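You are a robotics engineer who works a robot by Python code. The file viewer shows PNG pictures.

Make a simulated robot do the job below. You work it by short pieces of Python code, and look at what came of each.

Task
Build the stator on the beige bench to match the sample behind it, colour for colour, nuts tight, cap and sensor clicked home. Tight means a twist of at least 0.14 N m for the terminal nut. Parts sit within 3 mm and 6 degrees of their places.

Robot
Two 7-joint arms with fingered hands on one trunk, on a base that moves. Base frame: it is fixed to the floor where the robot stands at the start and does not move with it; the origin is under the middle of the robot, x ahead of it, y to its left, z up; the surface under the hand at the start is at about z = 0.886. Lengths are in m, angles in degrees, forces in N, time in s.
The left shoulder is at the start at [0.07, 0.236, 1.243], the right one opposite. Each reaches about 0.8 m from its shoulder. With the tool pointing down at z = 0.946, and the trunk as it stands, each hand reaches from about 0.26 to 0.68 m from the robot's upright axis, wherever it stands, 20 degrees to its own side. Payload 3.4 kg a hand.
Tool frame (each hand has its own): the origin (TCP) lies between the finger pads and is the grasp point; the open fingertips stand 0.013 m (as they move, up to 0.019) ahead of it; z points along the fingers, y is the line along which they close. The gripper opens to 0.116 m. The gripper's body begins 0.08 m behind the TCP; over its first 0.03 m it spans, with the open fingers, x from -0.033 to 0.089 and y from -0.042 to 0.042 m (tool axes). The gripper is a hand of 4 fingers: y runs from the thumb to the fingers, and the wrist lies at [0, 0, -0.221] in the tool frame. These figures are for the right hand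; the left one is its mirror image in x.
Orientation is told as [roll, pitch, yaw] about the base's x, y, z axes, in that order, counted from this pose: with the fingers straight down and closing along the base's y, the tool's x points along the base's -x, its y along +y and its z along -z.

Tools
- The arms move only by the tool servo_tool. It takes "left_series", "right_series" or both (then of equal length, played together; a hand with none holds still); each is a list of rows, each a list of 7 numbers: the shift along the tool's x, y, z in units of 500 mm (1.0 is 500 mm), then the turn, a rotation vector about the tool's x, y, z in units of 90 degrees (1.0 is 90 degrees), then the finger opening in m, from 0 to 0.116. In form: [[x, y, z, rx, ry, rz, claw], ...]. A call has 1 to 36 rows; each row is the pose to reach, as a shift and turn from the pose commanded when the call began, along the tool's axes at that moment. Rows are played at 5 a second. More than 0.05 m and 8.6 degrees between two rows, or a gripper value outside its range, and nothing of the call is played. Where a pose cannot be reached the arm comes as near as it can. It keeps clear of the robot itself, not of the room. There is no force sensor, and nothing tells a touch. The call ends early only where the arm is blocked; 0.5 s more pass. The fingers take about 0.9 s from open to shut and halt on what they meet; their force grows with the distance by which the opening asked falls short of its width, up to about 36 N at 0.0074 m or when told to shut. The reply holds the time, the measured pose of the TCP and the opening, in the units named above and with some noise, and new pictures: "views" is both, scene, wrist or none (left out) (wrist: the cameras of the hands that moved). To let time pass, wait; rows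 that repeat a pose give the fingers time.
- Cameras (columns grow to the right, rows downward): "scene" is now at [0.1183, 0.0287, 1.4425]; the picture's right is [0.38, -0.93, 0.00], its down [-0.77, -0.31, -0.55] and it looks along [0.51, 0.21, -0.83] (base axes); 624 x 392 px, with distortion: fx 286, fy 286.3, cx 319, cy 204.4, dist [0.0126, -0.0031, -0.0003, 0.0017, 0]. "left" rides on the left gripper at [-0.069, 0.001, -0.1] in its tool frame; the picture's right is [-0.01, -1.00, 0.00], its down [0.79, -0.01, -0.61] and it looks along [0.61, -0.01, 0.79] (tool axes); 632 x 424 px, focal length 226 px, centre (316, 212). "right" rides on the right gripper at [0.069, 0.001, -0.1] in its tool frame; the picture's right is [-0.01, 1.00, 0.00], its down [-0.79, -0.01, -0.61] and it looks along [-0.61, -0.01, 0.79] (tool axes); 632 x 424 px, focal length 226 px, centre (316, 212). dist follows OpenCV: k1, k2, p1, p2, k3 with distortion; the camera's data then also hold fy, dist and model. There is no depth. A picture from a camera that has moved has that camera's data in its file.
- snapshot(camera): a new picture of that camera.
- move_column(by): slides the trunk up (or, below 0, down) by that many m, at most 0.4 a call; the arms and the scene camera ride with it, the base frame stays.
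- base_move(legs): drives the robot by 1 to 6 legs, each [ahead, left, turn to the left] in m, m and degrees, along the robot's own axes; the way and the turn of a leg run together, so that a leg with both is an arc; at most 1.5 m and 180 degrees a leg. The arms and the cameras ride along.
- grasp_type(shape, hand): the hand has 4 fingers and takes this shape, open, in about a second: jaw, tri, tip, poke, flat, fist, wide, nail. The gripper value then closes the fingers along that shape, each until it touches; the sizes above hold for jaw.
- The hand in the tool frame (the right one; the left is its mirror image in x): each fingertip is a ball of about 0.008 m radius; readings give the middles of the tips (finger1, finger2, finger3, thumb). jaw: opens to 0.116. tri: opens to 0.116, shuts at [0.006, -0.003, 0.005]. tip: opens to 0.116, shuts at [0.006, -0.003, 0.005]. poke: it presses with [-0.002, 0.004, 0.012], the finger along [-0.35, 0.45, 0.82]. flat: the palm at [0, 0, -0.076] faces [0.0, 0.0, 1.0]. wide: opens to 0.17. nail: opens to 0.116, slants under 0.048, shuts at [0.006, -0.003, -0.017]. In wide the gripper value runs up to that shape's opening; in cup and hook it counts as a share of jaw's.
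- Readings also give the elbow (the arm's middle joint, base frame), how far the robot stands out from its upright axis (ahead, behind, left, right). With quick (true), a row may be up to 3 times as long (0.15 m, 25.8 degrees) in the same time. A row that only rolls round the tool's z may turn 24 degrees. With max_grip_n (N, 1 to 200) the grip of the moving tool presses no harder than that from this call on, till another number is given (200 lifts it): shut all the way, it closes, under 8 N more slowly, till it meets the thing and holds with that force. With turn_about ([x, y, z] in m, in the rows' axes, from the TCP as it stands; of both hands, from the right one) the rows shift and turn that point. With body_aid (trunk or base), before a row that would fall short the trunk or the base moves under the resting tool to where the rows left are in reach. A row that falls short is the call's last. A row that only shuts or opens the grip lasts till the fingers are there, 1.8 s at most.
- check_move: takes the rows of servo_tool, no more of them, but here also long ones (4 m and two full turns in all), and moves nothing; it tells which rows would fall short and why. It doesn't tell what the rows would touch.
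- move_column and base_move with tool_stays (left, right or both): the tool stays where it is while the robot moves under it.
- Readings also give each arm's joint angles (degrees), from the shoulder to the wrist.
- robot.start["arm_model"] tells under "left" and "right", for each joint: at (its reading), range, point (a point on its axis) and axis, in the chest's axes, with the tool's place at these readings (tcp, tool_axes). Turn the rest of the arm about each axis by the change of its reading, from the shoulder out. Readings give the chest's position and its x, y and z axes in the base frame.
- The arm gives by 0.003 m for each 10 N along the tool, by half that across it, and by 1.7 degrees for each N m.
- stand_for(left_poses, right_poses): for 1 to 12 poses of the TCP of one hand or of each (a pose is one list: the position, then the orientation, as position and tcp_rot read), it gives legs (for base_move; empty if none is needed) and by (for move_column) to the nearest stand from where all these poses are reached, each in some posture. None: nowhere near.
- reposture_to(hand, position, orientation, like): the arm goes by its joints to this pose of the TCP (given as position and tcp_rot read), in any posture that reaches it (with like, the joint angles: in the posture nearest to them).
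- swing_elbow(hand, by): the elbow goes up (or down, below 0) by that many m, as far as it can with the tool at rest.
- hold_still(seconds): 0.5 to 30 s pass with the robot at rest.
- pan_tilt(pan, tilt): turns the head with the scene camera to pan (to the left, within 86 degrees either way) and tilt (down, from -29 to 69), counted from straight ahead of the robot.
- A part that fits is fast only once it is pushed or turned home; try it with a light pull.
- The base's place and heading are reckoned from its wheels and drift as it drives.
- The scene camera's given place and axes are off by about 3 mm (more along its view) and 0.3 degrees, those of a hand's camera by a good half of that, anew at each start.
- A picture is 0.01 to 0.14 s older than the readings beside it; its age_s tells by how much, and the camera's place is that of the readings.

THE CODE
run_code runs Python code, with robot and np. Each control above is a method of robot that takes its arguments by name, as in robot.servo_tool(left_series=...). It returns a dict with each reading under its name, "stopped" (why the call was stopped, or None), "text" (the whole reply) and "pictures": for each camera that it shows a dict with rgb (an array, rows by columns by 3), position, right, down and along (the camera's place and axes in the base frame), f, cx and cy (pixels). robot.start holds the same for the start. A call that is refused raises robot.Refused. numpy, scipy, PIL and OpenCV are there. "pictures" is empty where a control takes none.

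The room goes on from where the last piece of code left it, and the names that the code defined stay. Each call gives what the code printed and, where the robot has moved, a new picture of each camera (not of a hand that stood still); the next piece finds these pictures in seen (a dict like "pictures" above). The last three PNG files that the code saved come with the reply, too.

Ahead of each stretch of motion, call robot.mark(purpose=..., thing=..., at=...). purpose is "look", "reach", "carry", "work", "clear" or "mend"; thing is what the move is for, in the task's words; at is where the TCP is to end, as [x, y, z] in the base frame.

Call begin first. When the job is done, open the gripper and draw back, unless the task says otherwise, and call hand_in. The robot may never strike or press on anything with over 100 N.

Request:
begin()

```text
The code runs in /workdir/runs/start0.
clock: 0.0
left_position: [0.3206, 0.4034, 1.1676]
left_tcp_rot: [0.1, 0.0, 0.0]
left_finger_gap: 0.1157
left_shape: jaw
left_fingertips: [[-0.0186, 0.0654, 0.0055], [0.0191, 0.0657, 0.0052], [0.019, -0.0662, 0.0052], [-0.0184, -0.0663, 0.0041]]
left_joint angles: [27.8, 128.0, -17.5, 121.7, 126.0, -85.0, 104.9]
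left_elbow: [0.0194, 0.4566, 1.3981]
right_position: [0.4592, 0.0176, 1.254]
right_tcp_rot: [0.0, 0.1, 0.1]
right_finger_gap: 0.116
right_shape: jaw
right_fingertips: [[0.0194, 0.0659, 0.0051], [-0.0194, 0.0658, 0.0052], [-0.019, -0.0657, 0.0052], [0.019, -0.0653, 0.0052]]
right_joint angles: [135.5, 2.3, -112.9, 65.3, -41.2, 94.2, 145.2]
right_elbow: [0.2701, -0.2216, 1.4305]
trunk travel left (down, up): [-0.75, 0.19]
robot x, y, heading: [0.002, -0.0034, -0.2]
stands out: [0.509, 0.263, 0.531, 0.298]
chest position: [0.0024, 0.0025, 1.2433]
chest axes: [[1.0, 0.0, -0.0019], [0.0, 1.0, -0.0015], [0.0019, 0.0015, 1.0]]
head pan, tilt: [22.0, 56.3]
at 0 s; pictures: scene, right, left
```

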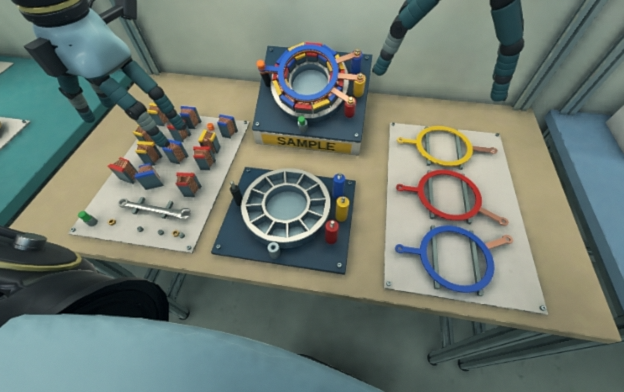

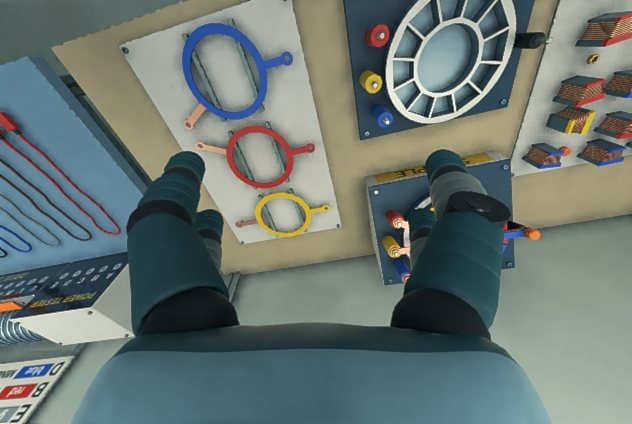

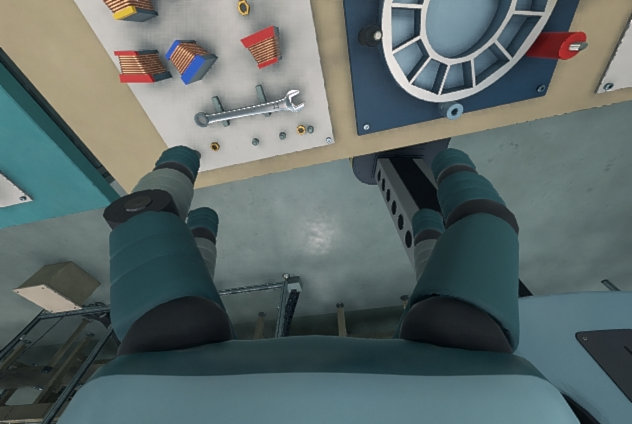

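```python
import numpy as np, cv2, json, os
from PIL import Image
print(robot.start.keys())
for k,v in robot.start.items():
    if k not in ('pictures',): print(k, ':', str(v)[:3000])
for c,p in robot.start['pictures'].items():
    print(c,{k:(v if k!='rgb' else v.shape) for k,v in p.items()})
def crop(img,x0,y0,x1,y1,s,name):
    im=Image.fromarray(np.asarray(img).astype(np.uint8)).crop((x0,y0,x1,y1)).resize((int((x1-x0)*s),int((y1-y0)*s)),Image.LANCZOS)
    im.save(name); return name
P=robot.start['pictures']
crop(P['scene']['rgb'],235,30,395,170,6,'a.png')
crop(P['scene']['rgb'],60,90,260,260,5,'b.png')
crop(P['scene']['rgb'],200,110,560,320,3.3,'c.png')
print(os.getcwd(), os.listdir('.'))
```

```text
dict_keys(['stopped', 'text', 'clock', 'left_position', 'left_tcp_rot', 'left_finger_gap', 'left_shape', 'left_fingertips', 'left_joint angles', 'left_elbow', 'right_position', 'right_tcp_rot', 'right_finger_gap', 'right_shape', 'right_fingertips', 'right_joint angles', 'right_elbow', 'trunk travel left (down, up)', 'robot x, y, heading', 'stands out', 'chest position', 'chest axes', 'head pan, tilt', 'pictures', 'arm_model'])
stopped : None
text : clock: 0.0
left_position: [0.3206, 0.4034, 1.1676]
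left_tcp_rot: [0.1, 0.0, 0.0]
left_finger_gap: 0.1157
left_shape: jaw
left_fingertips: [[-0.0186, 0.0654, 0.0055], [0.0191, 0.0657, 0.0052], [0.019, -0.0662, 0.0052], [-0.0184, -0.0663, 0.0041]]
left_joint angles: [27.8, 128.0, -17.5, 121.7, 126.0, -85.0, 104.9]
left_elbow: [0.0194, 0.4566, 1.3981]
right_position: [0.4592, 0.0176, 1.254]
right_tcp_rot: [0.0, 0.1, 0.1]
right_finger_gap: 0.116
right_shape: jaw
right_fingertips: [[0.0194, 0.0659, 0.0051], [-0.0194, 0.0658, 0.0052], [-0.019, -0.0657, 0.0052], [0.019, -0.0653, 0.0052]]
right_joint angles: [135.5, 2.3, -112.9, 65.3, -41.2, 94.2, 145.2]
right_elbow: [0.2701, -0.2216, 1.4305]
trunk travel left (down, up): [-0.75, 0.19]
robot x, y, heading: [0.002, -0.0034, -0.2]
stands out: [0.509, 0.263, 0.531, 0.298]
chest position: [0.0024, 0.0025, 1.2433]
chest axes: [[1.0, 0.0, -0.0019], [0.0, 1.0, -0.0015], [0.0019, 0.0015, 1.0]]
head pan, tilt: [22.0, 56.3]
clock : 0.0
left_position : [0.3206, 0.4034, 1.1676]
left_tcp_rot : [0.1, 0.0, 0.0]
left_finger_gap : 0.1157
left_shape : jaw
left_fingertips : [[-0.0186, 0.0654, 0.0055], [0.0191, 0.0657, 0.0052], [0.019, -0.0662, 0.0052], [-0.0184, -0.0663, 0.0041]]
left_joint angles : [27.8, 128.0, -17.5, 121.7, 126.0, -85.0, 104.9]
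left_elbow : [0.0194, 0.4566, 1.3981]
right_position : [0.4592, 0.0176, 1.254]
right_tcp_rot : [0.0, 0.1, 0.1]
right_finger_gap : 0.116
right_shape : jaw
right_fingertips : [[0.0194, 0.0659, 0.0051], [-0.0194, 0.0658, 0.0052], [-0.019, -0.0657, 0.0052], [0.019, -0.0653, 0.0052]]
right_joint angles : [135.5, 2.3, -112.9, 65.3, -41.2, 94.2, 145.2]
right_elbow : [0.2701, -0.2216, 1.4305]
trunk travel left (down, up) : [-0.75, 0.19]
robot x, y, heading : [0.002, -0.0034, -0.2]
stands out : [0.509, 0.263, 0.531, 0.298]
chest position : [0.0024, 0.0025, 1.2433]
chest axes : [[1.0, 0.0, -0.0019], [0.0, 1.0, -0.0015], [0.0019, 0.0015, 1.0]]
head pan, tilt : [22.0, 56.3]
arm_model : {'left': {'at': [27.84, 128.02, -17.52, 121.73, 126.0, -85.01, 104.94], 'range': [[-66.0, 170.0], [-23.0, 147.0], [-147.0, 147.0], [2.0, 144.0], [-164.0, 164.0], [-115.0, 115.0], [-172.0, 172.0]], 'point': [[0.0676, 0.1673, 0.0005], [0.0676, 0.2342, 0.0006], [0.0439, 0.2988, 0.0453], [0.016, 0.4548, 0.1565], [0.1168, 0.4518, 0.1652], [0.3155, 0.3989, 0.1477], [0.3157, 0.3991, 0.0927]], 'axis': [[0.0, -1.0, -0.0015], [0.8833, -0.0007, 0.4688], [0.2887, -0.787, -0.5452], [0.0863, 0.5885, -0.8039], [-0.9628, 0.2565, 0.0845], [-0.2578, -0.9662, -0.0038], [-0.0035, -0.003, 1.0]], 'slides': [False, False, False, False, False, False, False], 'tcp': [0.3163, 0.3996, -0.0737], 'tool_axes': [[-1.0, -0.0001, -0.0035], [-0.0001, 1.0, 0.003], [0.0035, 0.003, -1.0]]}, 'right': {'at': [135.51, 2.34, -112.88, 65.31, -41.22, 94.22, 145.23], 'range': [[-66.0, 170.0], [-23.0, 147.0], [-147.0, 147.0], [2.0, 144.0], [-164.0, 164.0], [-115.0, 115.0], [-172.0, 172.0]], 'point': [[0.0676, -0.1711, 0.0], [0.0676, -0.238, -0.0001], [0.1249, -0.2414, 0.0585], [0.2674, -0.223, 0.1882], [0.3372, -0.1556, 0.2172], [0.4545, 0.0135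, 0.2331], [0.4546, 0.0136, 0.1781]], 'axis': [[0.0, -1.0, -0.0015], [0.7148, 0.0011, -0.6993], [0.6988, -0.0419, 0.7141], [-0.6475, 0.3875, 0.6563], [0.5683, 0.8192, 0.077], [-0.8216, 0.5701, -0.0011], [0.0028, 0.0022, -1.0]], 'slides': [False, False, False, False, False, False, False], 'tcp': [0.4551, 0.014, 0.0117], 'tool_axes': [[-1.0, -0.0003, -0.0028], [-0.0003, 1.0, 0.0022], [0.0028, 0.0022, -1.0]]}}
scene {'position': array([0.1183, 0.0287, 1.4425]), 'right': array([ 3.751e-01, -9.270e-01,  7.000e-04]), 'down': array([-0.7726, -0.313 , -0.5524]), 'along': array([ 0.5123,  0.2067, -0.8336]), 'f': 286.0, 'cx': 319.0, 'cy': 204.4, 'fy': 286.3, 'dist': array([ 0.0126, -0.0031, -0.0003,  0.0017,  0.    ]), 'model': 'radial', 'age_s': 0.133, 'rgb': (392, 624, 3)}
right {'position': array([0.3922, 0.0178, 1.3542]), 'right': array([8.5e-03, 1.0e+00, 3.0e-04]), 'down': array([ 0.7957, -0.0069,  0.6057]), 'along': array([ 0.6057, -0.005 , -0.7957]), 'f': 225.5, 'cx': 316.0, 'cy': 212.0, 'age_s': 0.13, 'rgb': (424, 632, 3)}
left {'position': array([0.3893, 0.4038, 1.268 ]), 'right': array([ 9.6e-03, -1.0e+00,  2.0e-04]), 'down': array([-0.7956, -0.0076,  0.6058]), 'along': array([-0.6058, -0.0059, -0.7956]), 'f': 225.5, 'cx': 316.0, 'cy': 212.0, 'age_s': 0.117, 'rgb': (424, 632, 3)}
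/workdir/runs/start0 ['now.json', '.link', '.new', 'a.png', '.mark', 'c.png', '.shown', 'printed.txt', 'pics', 'b.png']
at 0 s; pictures: a.png, b.png, c.png
```

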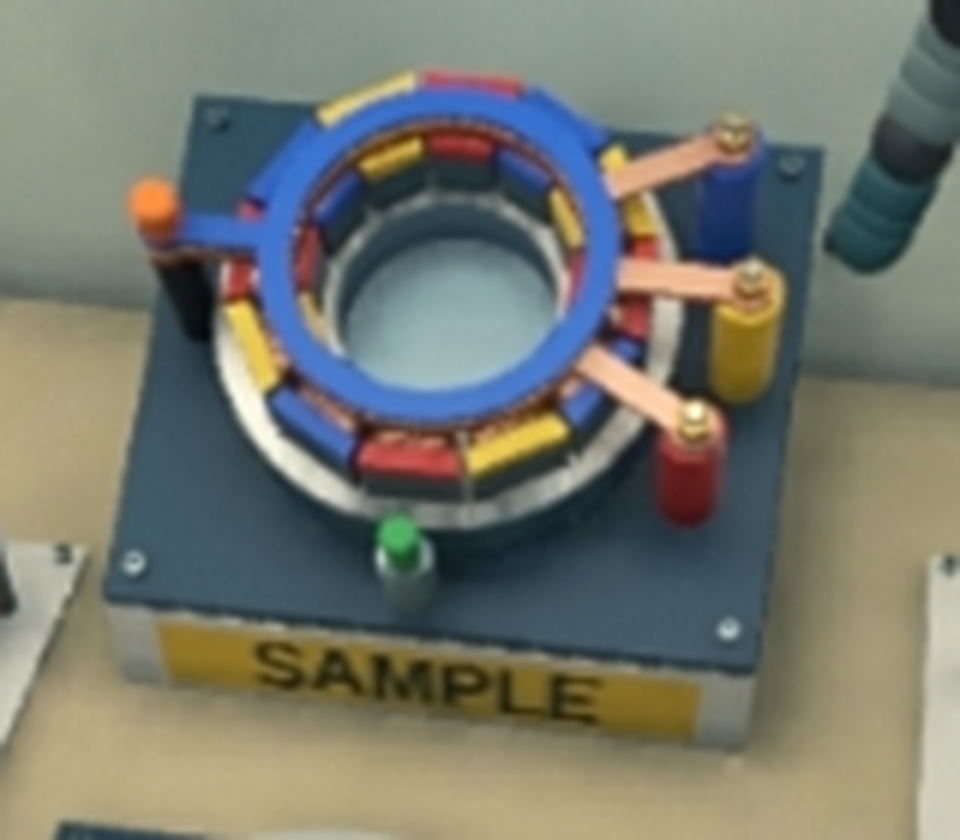

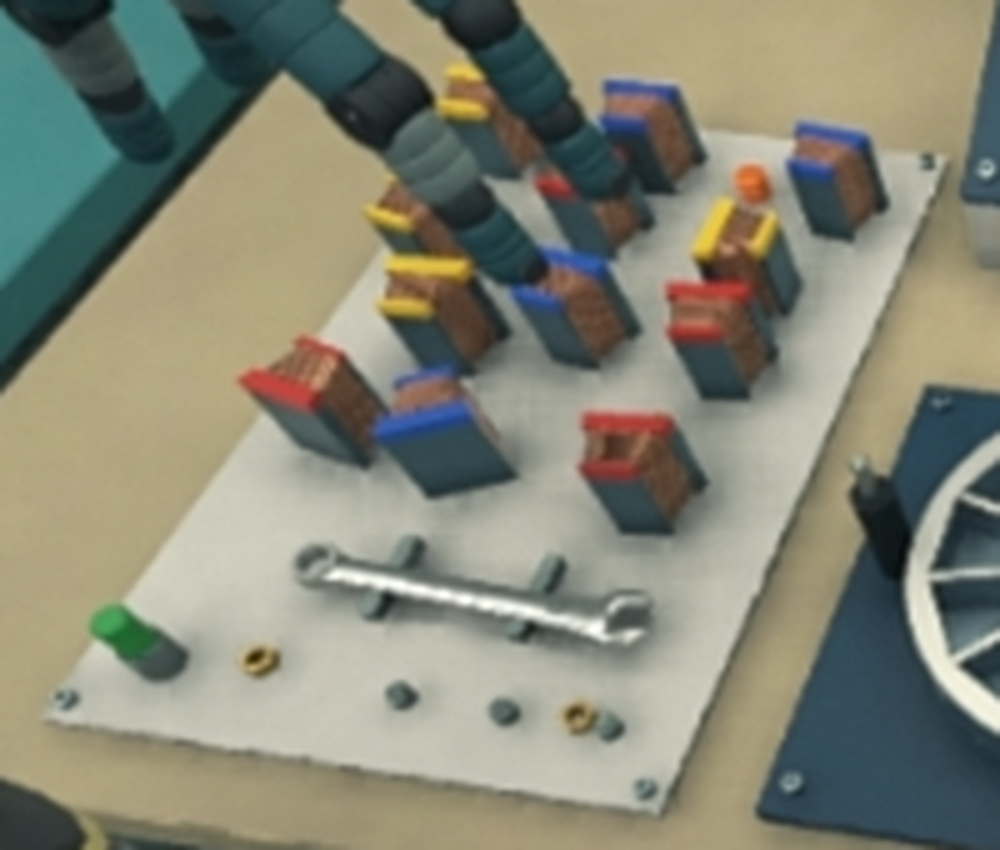

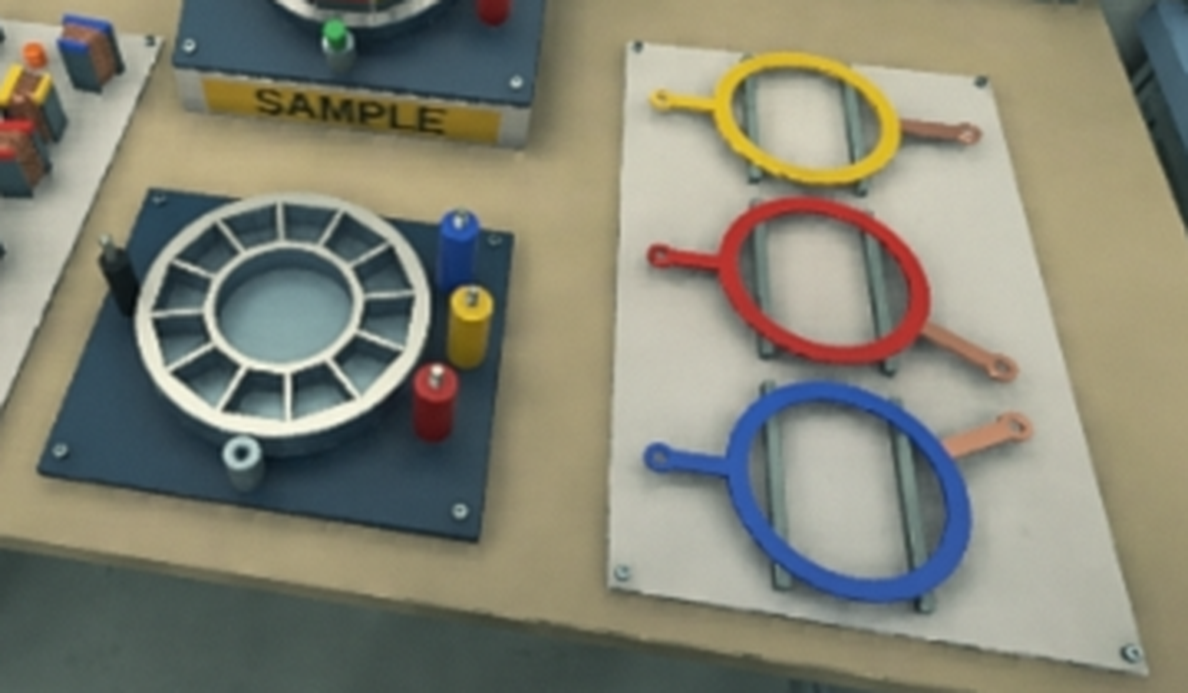

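```python
crop(P['right']['rgb'],340,0,632,290,4,'a.png')
crop(P['left']['rgb'],90,0,360,180,4.5,'b.png')
crop(P['left']['rgb'],335,0,632,150,4,'c.png')
print(os.listdir('pics')); print(open('now.json').read()[:2000])
```

```text
['001_scene.png', '001_right.png', '000_scene.png', '000_left.json', '001_right.json', '000_left.png', '000_scene.json', '000_right.png', '001_left.png', '001_left.json', '001_scene.json', '000_right.json']
{"scene": "pics/001_scene", "right": "pics/001_right", "left": "pics/001_left"}
at 0 s; pictures: a.png, b.png, c.png
```

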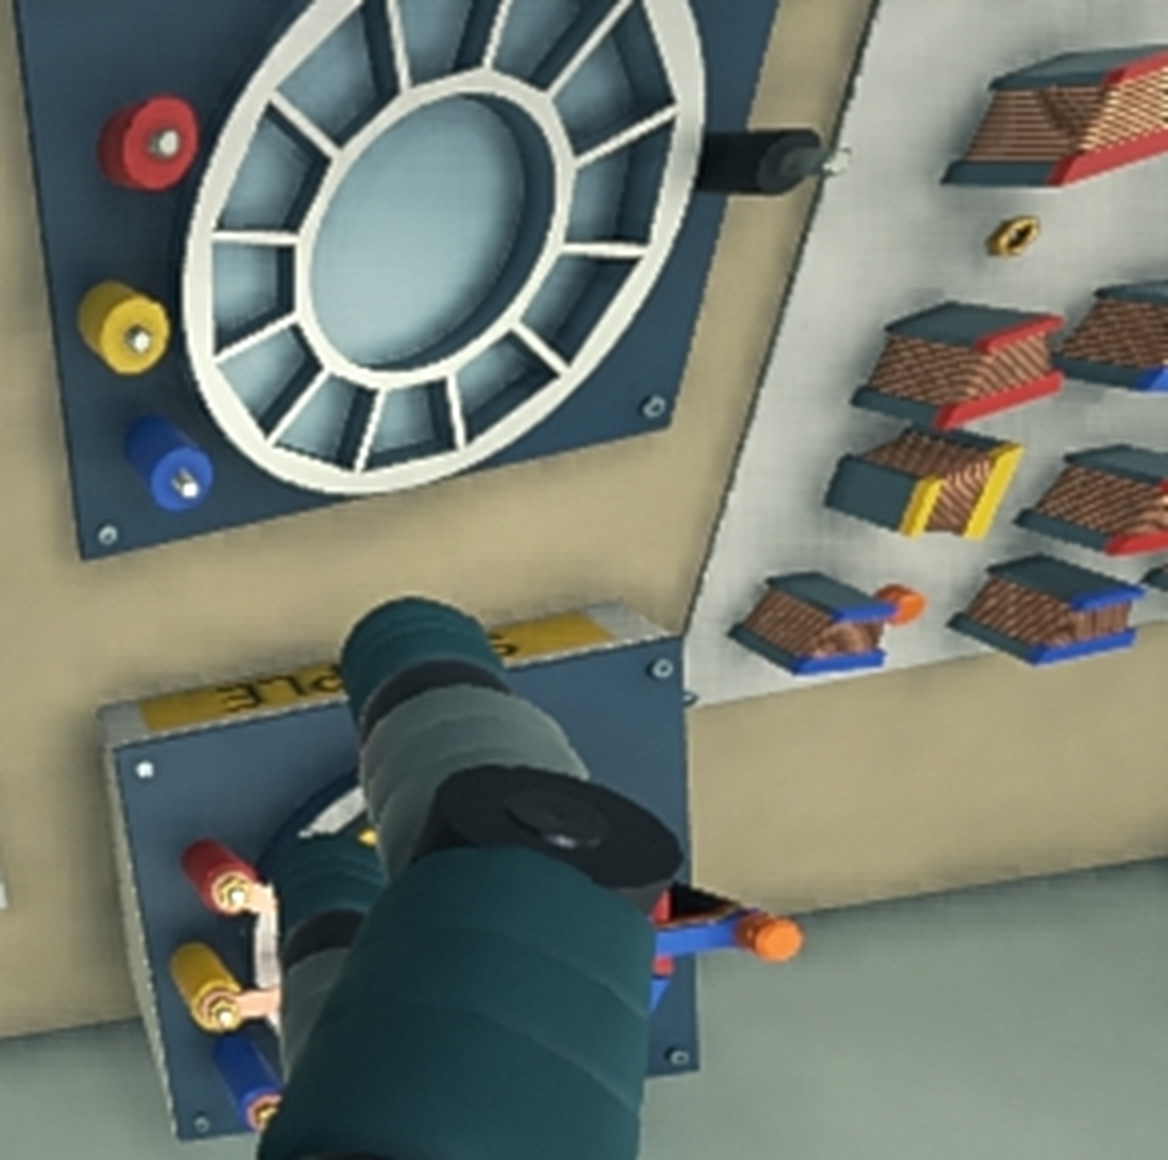

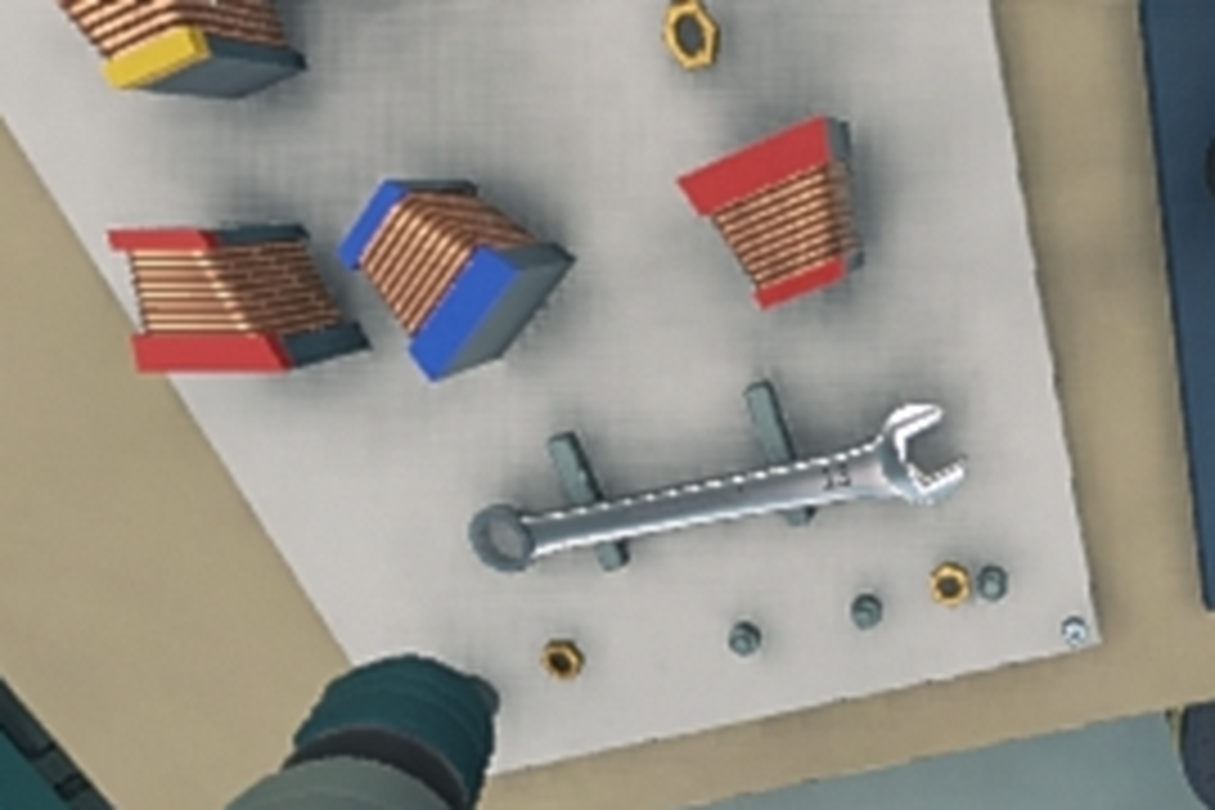

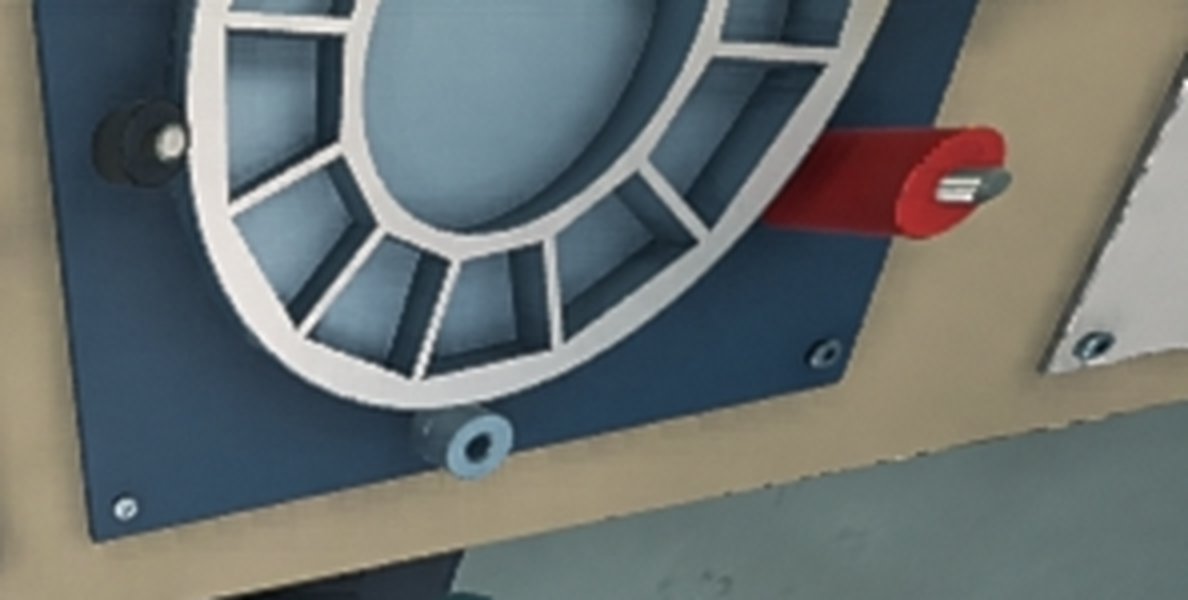

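```python
lib = r'''
import numpy as np, cv2, json, os, pickle
from PIL import Image, ImageDraw
from scipy.spatial.transform import Rotation as Rot
from scipy.optimize import least_squares
def camR(p):
    R=np.array([p['right'],p['down'],p['along']],float)
    u,s,vt=np.linalg.svd(R); return u@vt
def proj(p,X):
    X=np.atleast_2d(np.asarray(X,float)); c=(X-np.asarray(p['position']))@camR(p).T
    x=c[:,0]/c[:,2]; y=c[:,1]/c[:,2]
    if 'dist' in p and p['dist'] is not None:
        k1,k2,p1,p2,k3=p['dist']; r2=x*x+y*y; k=1+k1*r2+k2*r2*r2+k3*r2**3
        x,y=x*k+2*p1*x*y+p2*(r2+2*x*x), y*k+p1*(r2+2*y*y)+2*p2*x*y
    return np.stack([p['f']*x+p['cx'],p.get('fy',p['f'])*y+p['cy']],1)
def ray(p,uv):
    uv=np.atleast_2d(np.asarray(uv,float))
    xd=(uv[:,0]-p['cx'])/p['f']; yd=(uv[:,1]-p['cy'])/p.get('fy',p['f']); x=xd.copy(); y=yd.copy()
    if 'dist' in p and p['dist'] is not None:
        k1,k2,p1,p2,k3=p['dist']
        for i in range(10):
            r2=x*x+y*y; k=1+k1*r2+k2*r2*r2+k3*r2**3
            x,y=(xd-(2*p1*x*y+p2*(r2+2*x*x)))/k,(yd-(p1*(r2+2*y*y)+2*p2*x*y))/k
    d=np.stack([x,y,np.ones_like(x)],1)@camR(p); return d/np.linalg.norm(d,axis=1)[:,None]
def onz(p,uv,z):
    d=ray(p,uv); o=np.asarray(p['position']); t=(z-o[2])/d[:,2]; return o+d*t[:,None]
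def tri(obs):
    A=np.zeros((3,3)); b=np.zeros(3)
    for p,uv in obs:
        d=ray(p,uv)[0]; M=np.eye(3)-np.outer(d,d); A+=M; b+=M@np.asarray(p['position'])
    X=np.linalg.solve(A,b)
    return X,[np.round(proj(p,X)[0]-np.asarray(uv),1).tolist() for p,uv in obs]
def zoom(p,x0,y0,x1,y1,s,name=None,grid=10,pts=None,lines=None,gain=1.0):
    img=p['rgb'] if isinstance(p,dict) else p
    a=np.clip(np.asarray(img).astype(np.float32)*gain,0,255)
    W,H=int((x1-x0)*s),int((y1-y0)*s)
    M=np.array([[1/s,0,x0],[0,1/s,y0]],float)
    o=cv2.warpAffine(a,M,(W,H),flags=cv2.INTER_CUBIC|cv2.WARP_INVERSE_MAP)
    im=Image.fromarray(np.clip(o,0,255).astype(np.uint8)); d=ImageDraw.Draw(im)
    if grid:
        for x in range(int(np.ceil(x0/grid))*grid,int(x1),grid):
            d.line([((x-x0)*s,0),((x-x0)*s,8)],fill=(255,255,0)); d.text(((x-x0)*s+2,8),str(x),fill=(255,255,0))
        for y in range(int(np.ceil(y0/grid))*grid,int(y1),grid):
            d.line([(0,(y-y0)*s),(8,(y-y0)*s)],fill=(255,255,0)); d.text((10,(y-y0)*s-4),str(y),fill=(255,255,0))
    if pts is not None:
        for u,v in np.atleast_2d(pts):
            X,Y=(u-x0)*s,(v-y0)*s; d.line([(X-4,Y),(X+4,Y)],fill=(255,0,255)); d.line([(X,Y-4),(X,Y+4)],fill=(255,0,255))
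    if lines is not None:
        for L in lines:
            L=np.asarray(L)
            if np.all(np.abs(L)<5000): d.line([((u-x0)*s,(v-y0)*s) for u,v in L],fill=(0,255,0))
    if name: im.save(name)
    return im
def ortho(p,cx,cy,z,w,h,res,name=None,grid=0.01,lines=None,gain=1.0):
    # top view: up = +x, left = +y
    W,H=int(w/res),int(h/res)
    jj,ii=np.meshgrid(np.arange(W),np.arange(H))
    X=np.stack([cx+h/2-ii*res,cy+w/2-jj*res,np.full(ii.shape,z)],-1).reshape(-1,3)
    uv=proj(p,X).reshape(H,W,2).astype(np.float32)
    o=cv2.remap(np.asarray(p['rgb']).astype(np.float32)*gain,uv[...,0],uv[...,1],cv2.INTER_CUBIC)
    im=Image.fromarray(np.clip(o,0,255).astype(np.uint8)); d=ImageDraw.Draw(im)
    if grid:
        for k in range(int(np.ceil((cy-w/2)/grid)),int((cy+w/2)/grid)+1):
            j=(cy+w/2-k*grid)/res; d.line([(j,0),(j,8)],fill=(255,255,0)); d.text((j+2,8),'%d'%round(k*grid*1000),fill=(255,255,0))
        for k in range(int(np.ceil((cx-h/2)/grid)),int((cx+h/2)/grid)+1):
            i=(cx+h/2-k*grid)/res; d.line([(0,i),(8,i)],fill=(255,255,0)); d.text((10,i-4),'%d'%round(k*grid*1000),fill=(255,255,0))
    if lines is not None:
        for L in lines:
            d.line([((cy+w/2-q[1])/res,(cx+h/2-q[0])/res) for q in L],fill=(0,255,0))
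    if name: im.save(name)
    return im
def side(ims,name):
    W=sum(i.width for i in ims); H=max(i.height for i in ims); o=Image.new('RGB',(W,H)); x=0
    for i in ims: o.paste(i,(x,0)); x+=i.width
    o.save(name); return o
def circ(c,r,n=48):
    a=np.linspace(0,2*np.pi,n+1); return np.stack([c[0]+r*np.cos(a),c[1]+r*np.sin(a),np.full(n+1,c[2])],1)
'''
open('lib.py','w').write(lib); exec(lib)
np.set_printoptions(precision=4,suppress=True,linewidth=160)
def avgshot(cam,n=6):
    rs=[robot.snapshot(camera=cam) for i in range(n)]
    ps=[r['pictures'][cam] for r in rs]
    p=dict(ps[0]); p['rgb']=np.mean([q['rgb'].astype(np.float32) for q in ps],0)
    for k in ('position','right','down','along'): p[k]=np.mean([q[k] for q in ps],0)
    p['rs']=[{k:v for k,v in r.items() if k not in('pictures','text')} for r in rs]
    p['sd']=np.std([q['position'] for q in ps],0)
    return p
S0=avgshot('scene'); R0=avgshot('right'); L0=avgshot('left')
print(S0['sd'],R0['sd'],L0['sd'], S0['rs'][-1]['clock'], L0['rs'][-1]['clock'])
print([r['left_position'] for r in L0['rs']],[r['left_tcp_rot'] for r in L0['rs']])
zoom(S0,200,150,370,285,7,'a.png')
zoom(R0,340,0,560,150,6,'b.png')
zoom(L0,335,0,632,150,4.5,'c.png')
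```

```text
Traceback (most recent call last):
  File "code3", line 91, in <module>
    print(S0['sd'],R0['sd'],L0['sd'], S0['rs'][-1]['clock'], L0['rs'][-1]['clock'])
                                      ~~~~~~~~~~~~^^^^^^^^^
KeyError: 'clock'
at 0 s; pictures: none, as the robot has not moved
```

```python
print(S0['sd'],R0['sd'],L0['sd'], S0['rs'][-1])
print(robot.snapshot(camera='left')['text'])
zoom(S0,200,150,370,285,7,'a.png')
zoom(R0,340,0,560,150,6,'b.png')
zoom(L0,335,0,632,150,4.5,'c.png')
```

```text
[0. 0. 0.] [0. 0. 0.] [0. 0. 0.] {'stopped': None, 'taken': ''}
taken
at 0 s; pictures: a.png, b.png, c.png
```

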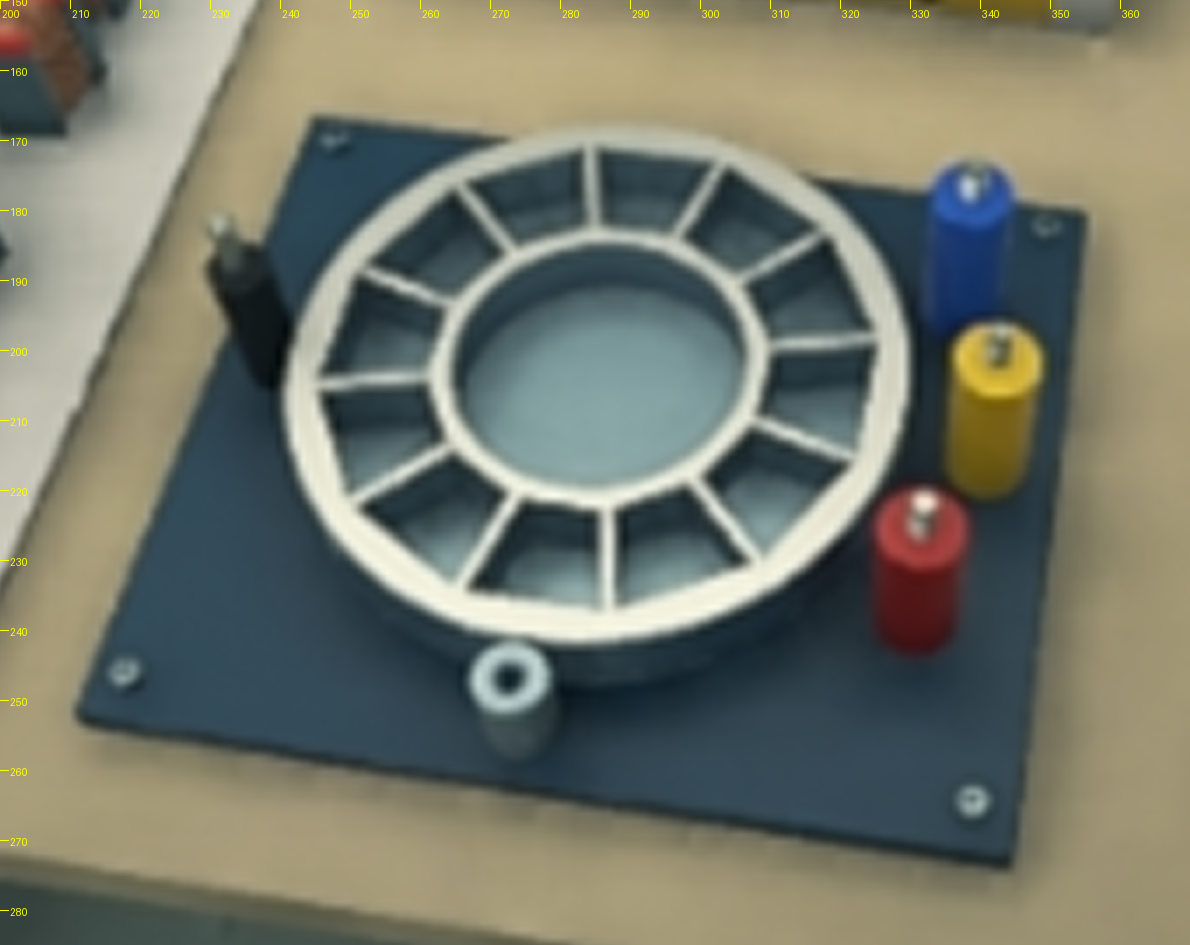

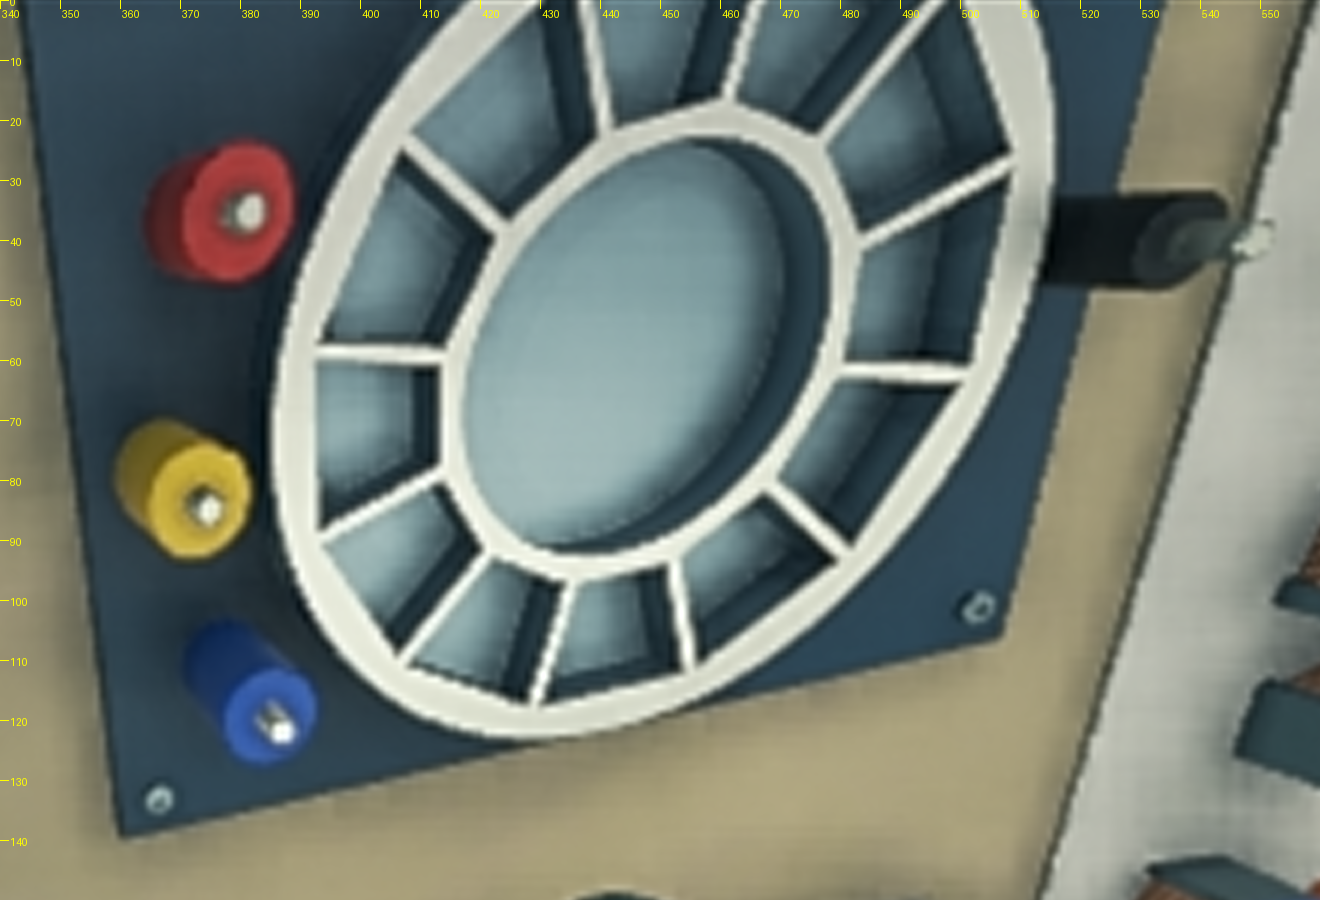

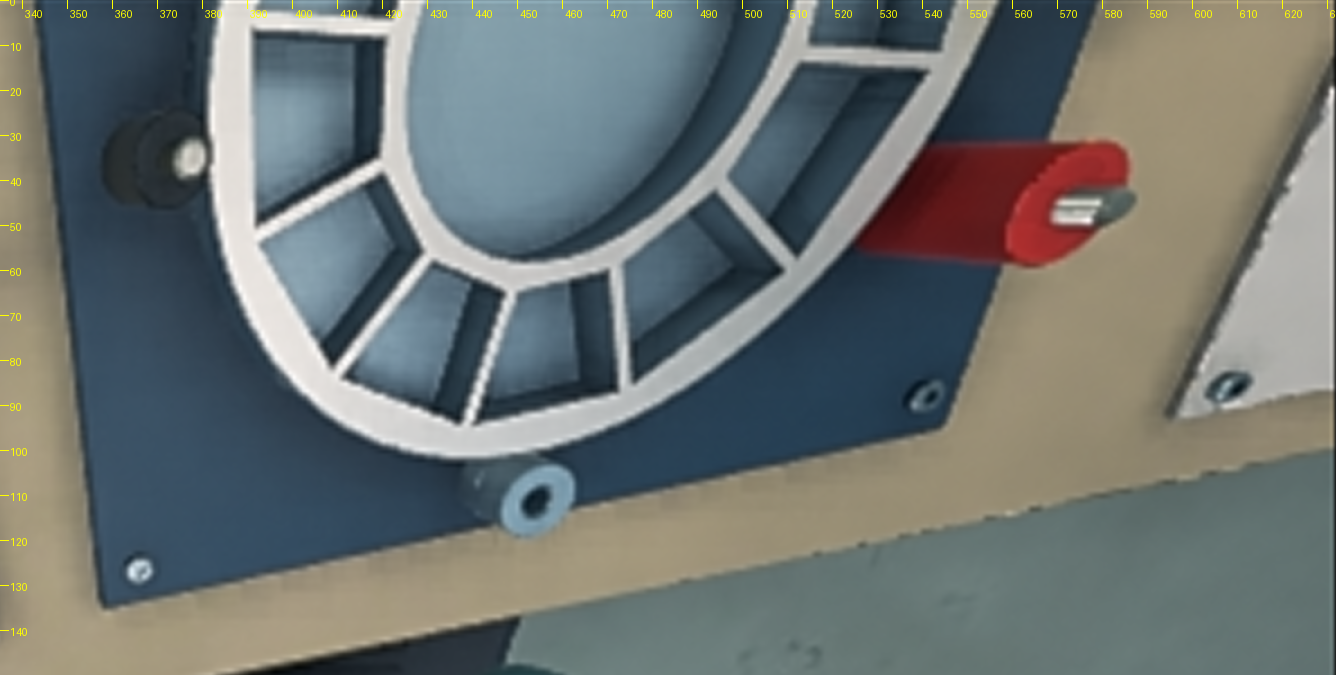

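```python
def s7(x,y): return (200+x/7,150+y/7)
def r6(x,y): return (340+x/6,y/6)
def l45(x,y): return (335+x/4.5,y/4.5)
T={
'screwFL':[(S0,s7(334,139)),(R0,r6(979,607))],
'screwFR':[(S0,s7(1046,225)),(R0,r6(159,799))],
'screwNL':[(S0,s7(124,671)),(L0,l45(139,570))],
'screwNR':[(S0,s7(972,800)),(L0,l45(926,396))],
'redtip':[(S0,s7(925,503)),(R0,r6(248,212)),(L0,l45(1116,204))],
'redtop':[(S0,s7(921,527)),(R0,r6(238,212)),(L0,l45(1067,203))],
'yeltip':[(S0,s7(1001,335)),(R0,r6(208,508))],
'yeltop':[(S0,s7(997,359)),(R0,r6(199,500))],
'blutip':[(S0,s7(976,170)),(R0,r6(282,731))],
'blutop':[(S0,s7(972,194)),(R0,r6(270,716))],
'blktip':[(S0,s7(219,225)),(R0,r6(1252,240)),(L0,l45(189,159))],
'blktop':[(S0,s7(234,268)),(R0,r6(1184,240)),(L0,l45(169,159))],
'holder':[(S0,s7(509,677)),(L0,l45(537,500))],
'rimA':[(S0,s7(608,607)),(L0,l45(625,388))],
'rimB':[(S0,s7(316,384)),(R0,r6(1015,160)),(L0,l45(256,231))],
'rimC':[(S0,s7(877,337)),(R0,r6(317,351))],
}
for k,o in T.items():
    X,e=tri(o); print(k,X,e)
```

```text
screwFL [0.4866 0.3704 0.89  ] [[0.2, 0.2], [0.4, 0.1]]
screwFR [0.5429 0.1198 0.8938] [[0.3, 0.2], [0.4, 0.1]]
screwNL [0.2789 0.3222 0.8946] [[0.1, -0.0], [-0.1, 0.1]]
screwNR [0.3364 0.0731 0.8939] [[0.1, -0.1], [-0.3, 0.2]]
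redtip [0.3876 0.1089 0.9584] [[0.3, 0.1], [0.5, 0.1], [-0.2, 0.2]]
redtop [0.3874 0.1094 0.9453] [[0.4, -0.0], [0.4, 0.1], [-0.5, 0.4]]
yeltip [0.447  0.1078 0.9616] [[0.2, 0.1], [0.4, 0.1]]
yeltop [0.4469 0.1081 0.9491] [[0.3, 0.2], [0.4, 0.1]]
blutip [0.5015 0.1357 0.9633] [[0.1, 0.0], [0.1, 0.0]]
blutop [0.5006 0.1355 0.9522] [[0.3, 0.2], [0.4, 0.1]]
blktip [0.3944 0.3392 0.9642] [[0.4, 0.3], [1.0, -0.2], [-0.0, -0.3]]
blktop [0.3943 0.3399 0.9429] [[0.4, 0.1], [0.7, -0.2], [-0.3, 0.1]]
holder [0.3101 0.2048 0.923 ] [[0.2, -0.1], [-0.2, 0.2]]
rimA [0.3415 0.189  0.9208] [[0.1, -0.1], [-0.2, 0.2]]
rimB [0.3786 0.3079 0.9179] [[0.4, 0.1], [0.5, 0.2], [-0.3, 0.5]]
rimC [0.4131 0.128  0.9891] [[3.2, 1.9], [5.4, 0.5]]
at 0 s; pictures: none, as the robot has not moved
```

```python
ortho(S0,0.48,0.2,0.889,1.2,0.7,0.0009,'a.png',grid=0.05)
ims=[ortho(p,0.41,0.222,0.920,0.24,0.24,0.0005,grid=0.02) for p in (S0,R0,L0)]
side(ims,'b.png')
zoom(S0,245,35,385,160,8,'c.png')
```

```text
at 0 s; pictures: a.png, b.png, c.png
```

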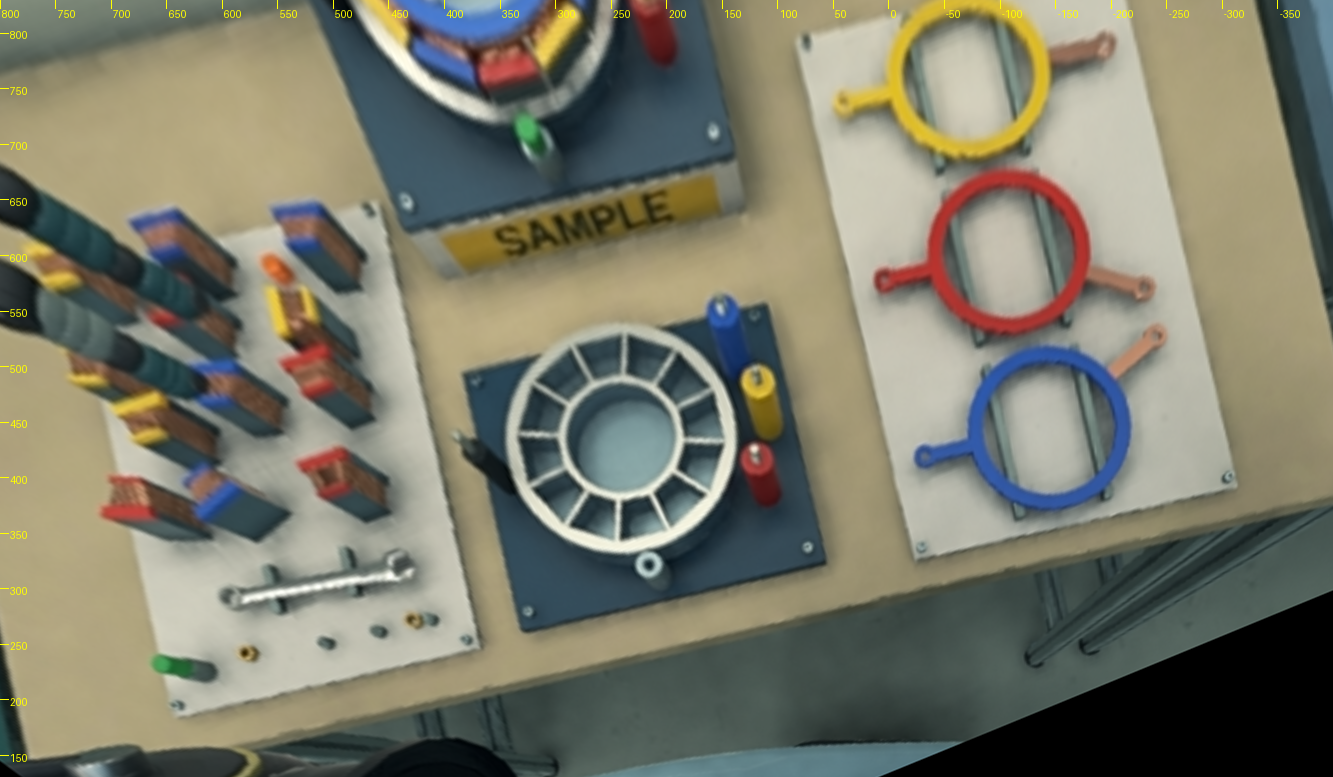

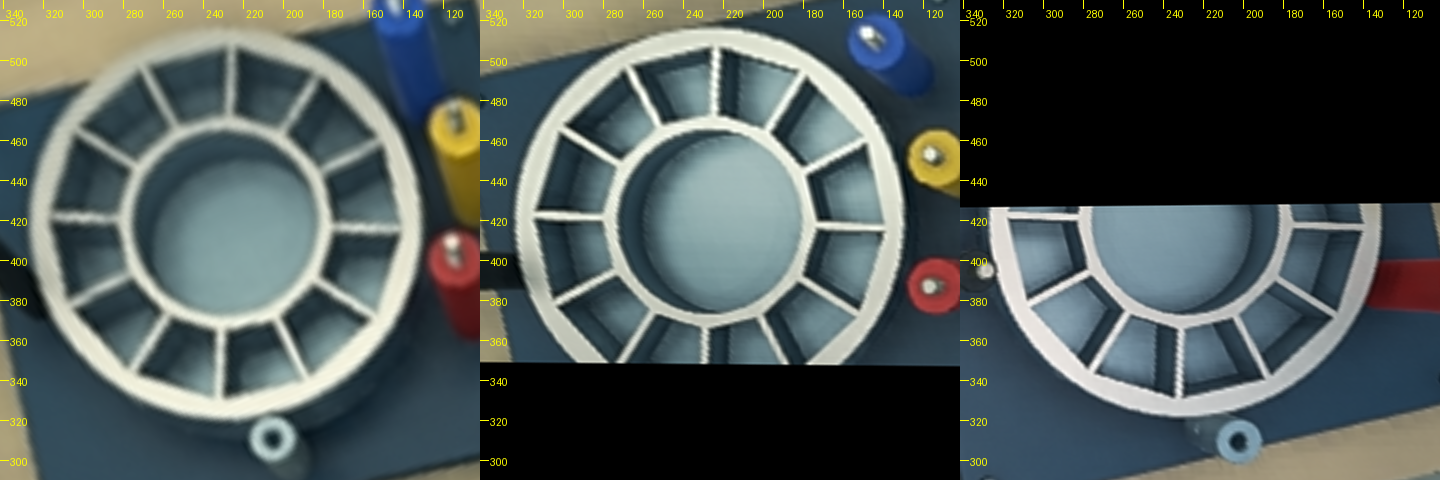

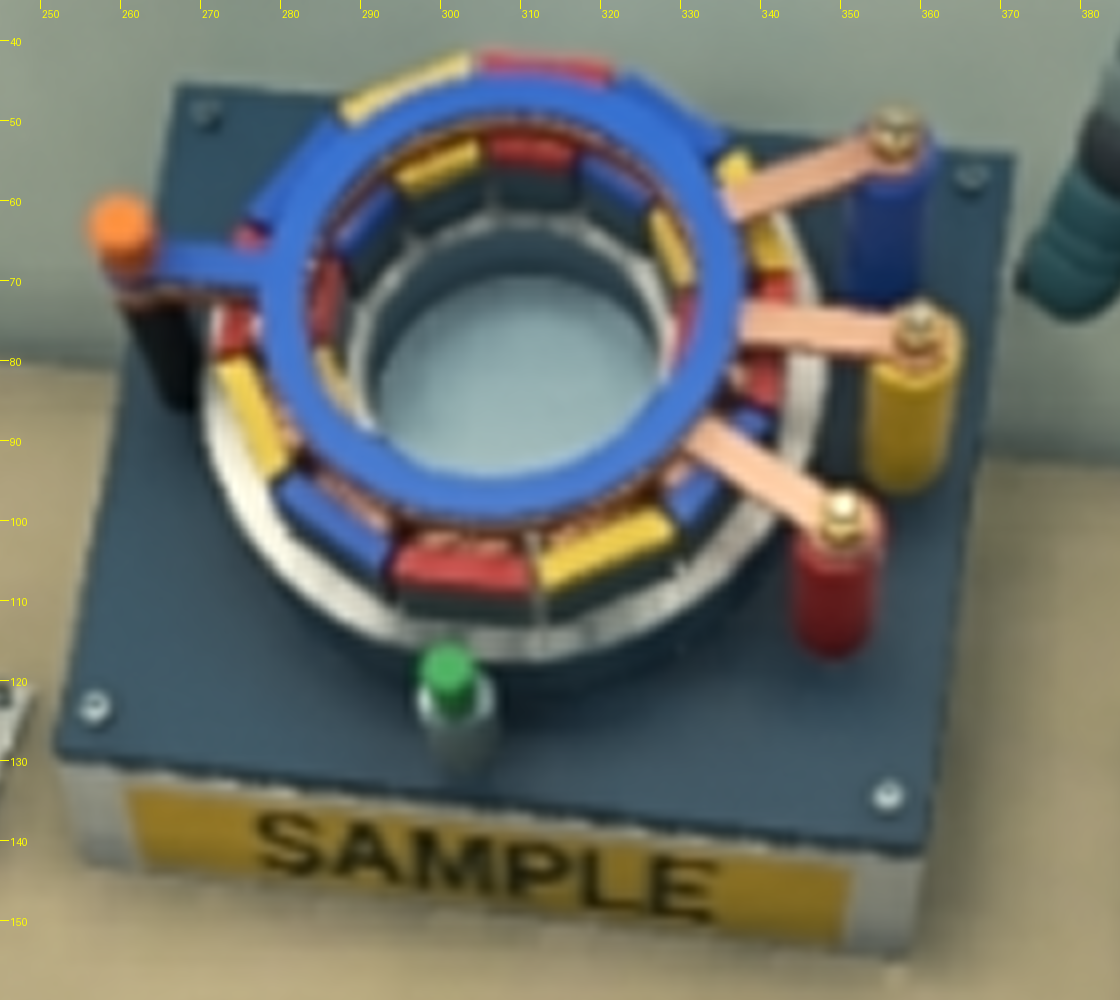

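```python
zoom(L0,95,0,300,95,7,'a.png')
zoom(S0,100,95,250,205,9,'b.png')
zoom(R0,515,0,632,180,6,'c.png')
```

```text
at 0 s; pictures: a.png, b.png, c.png
```

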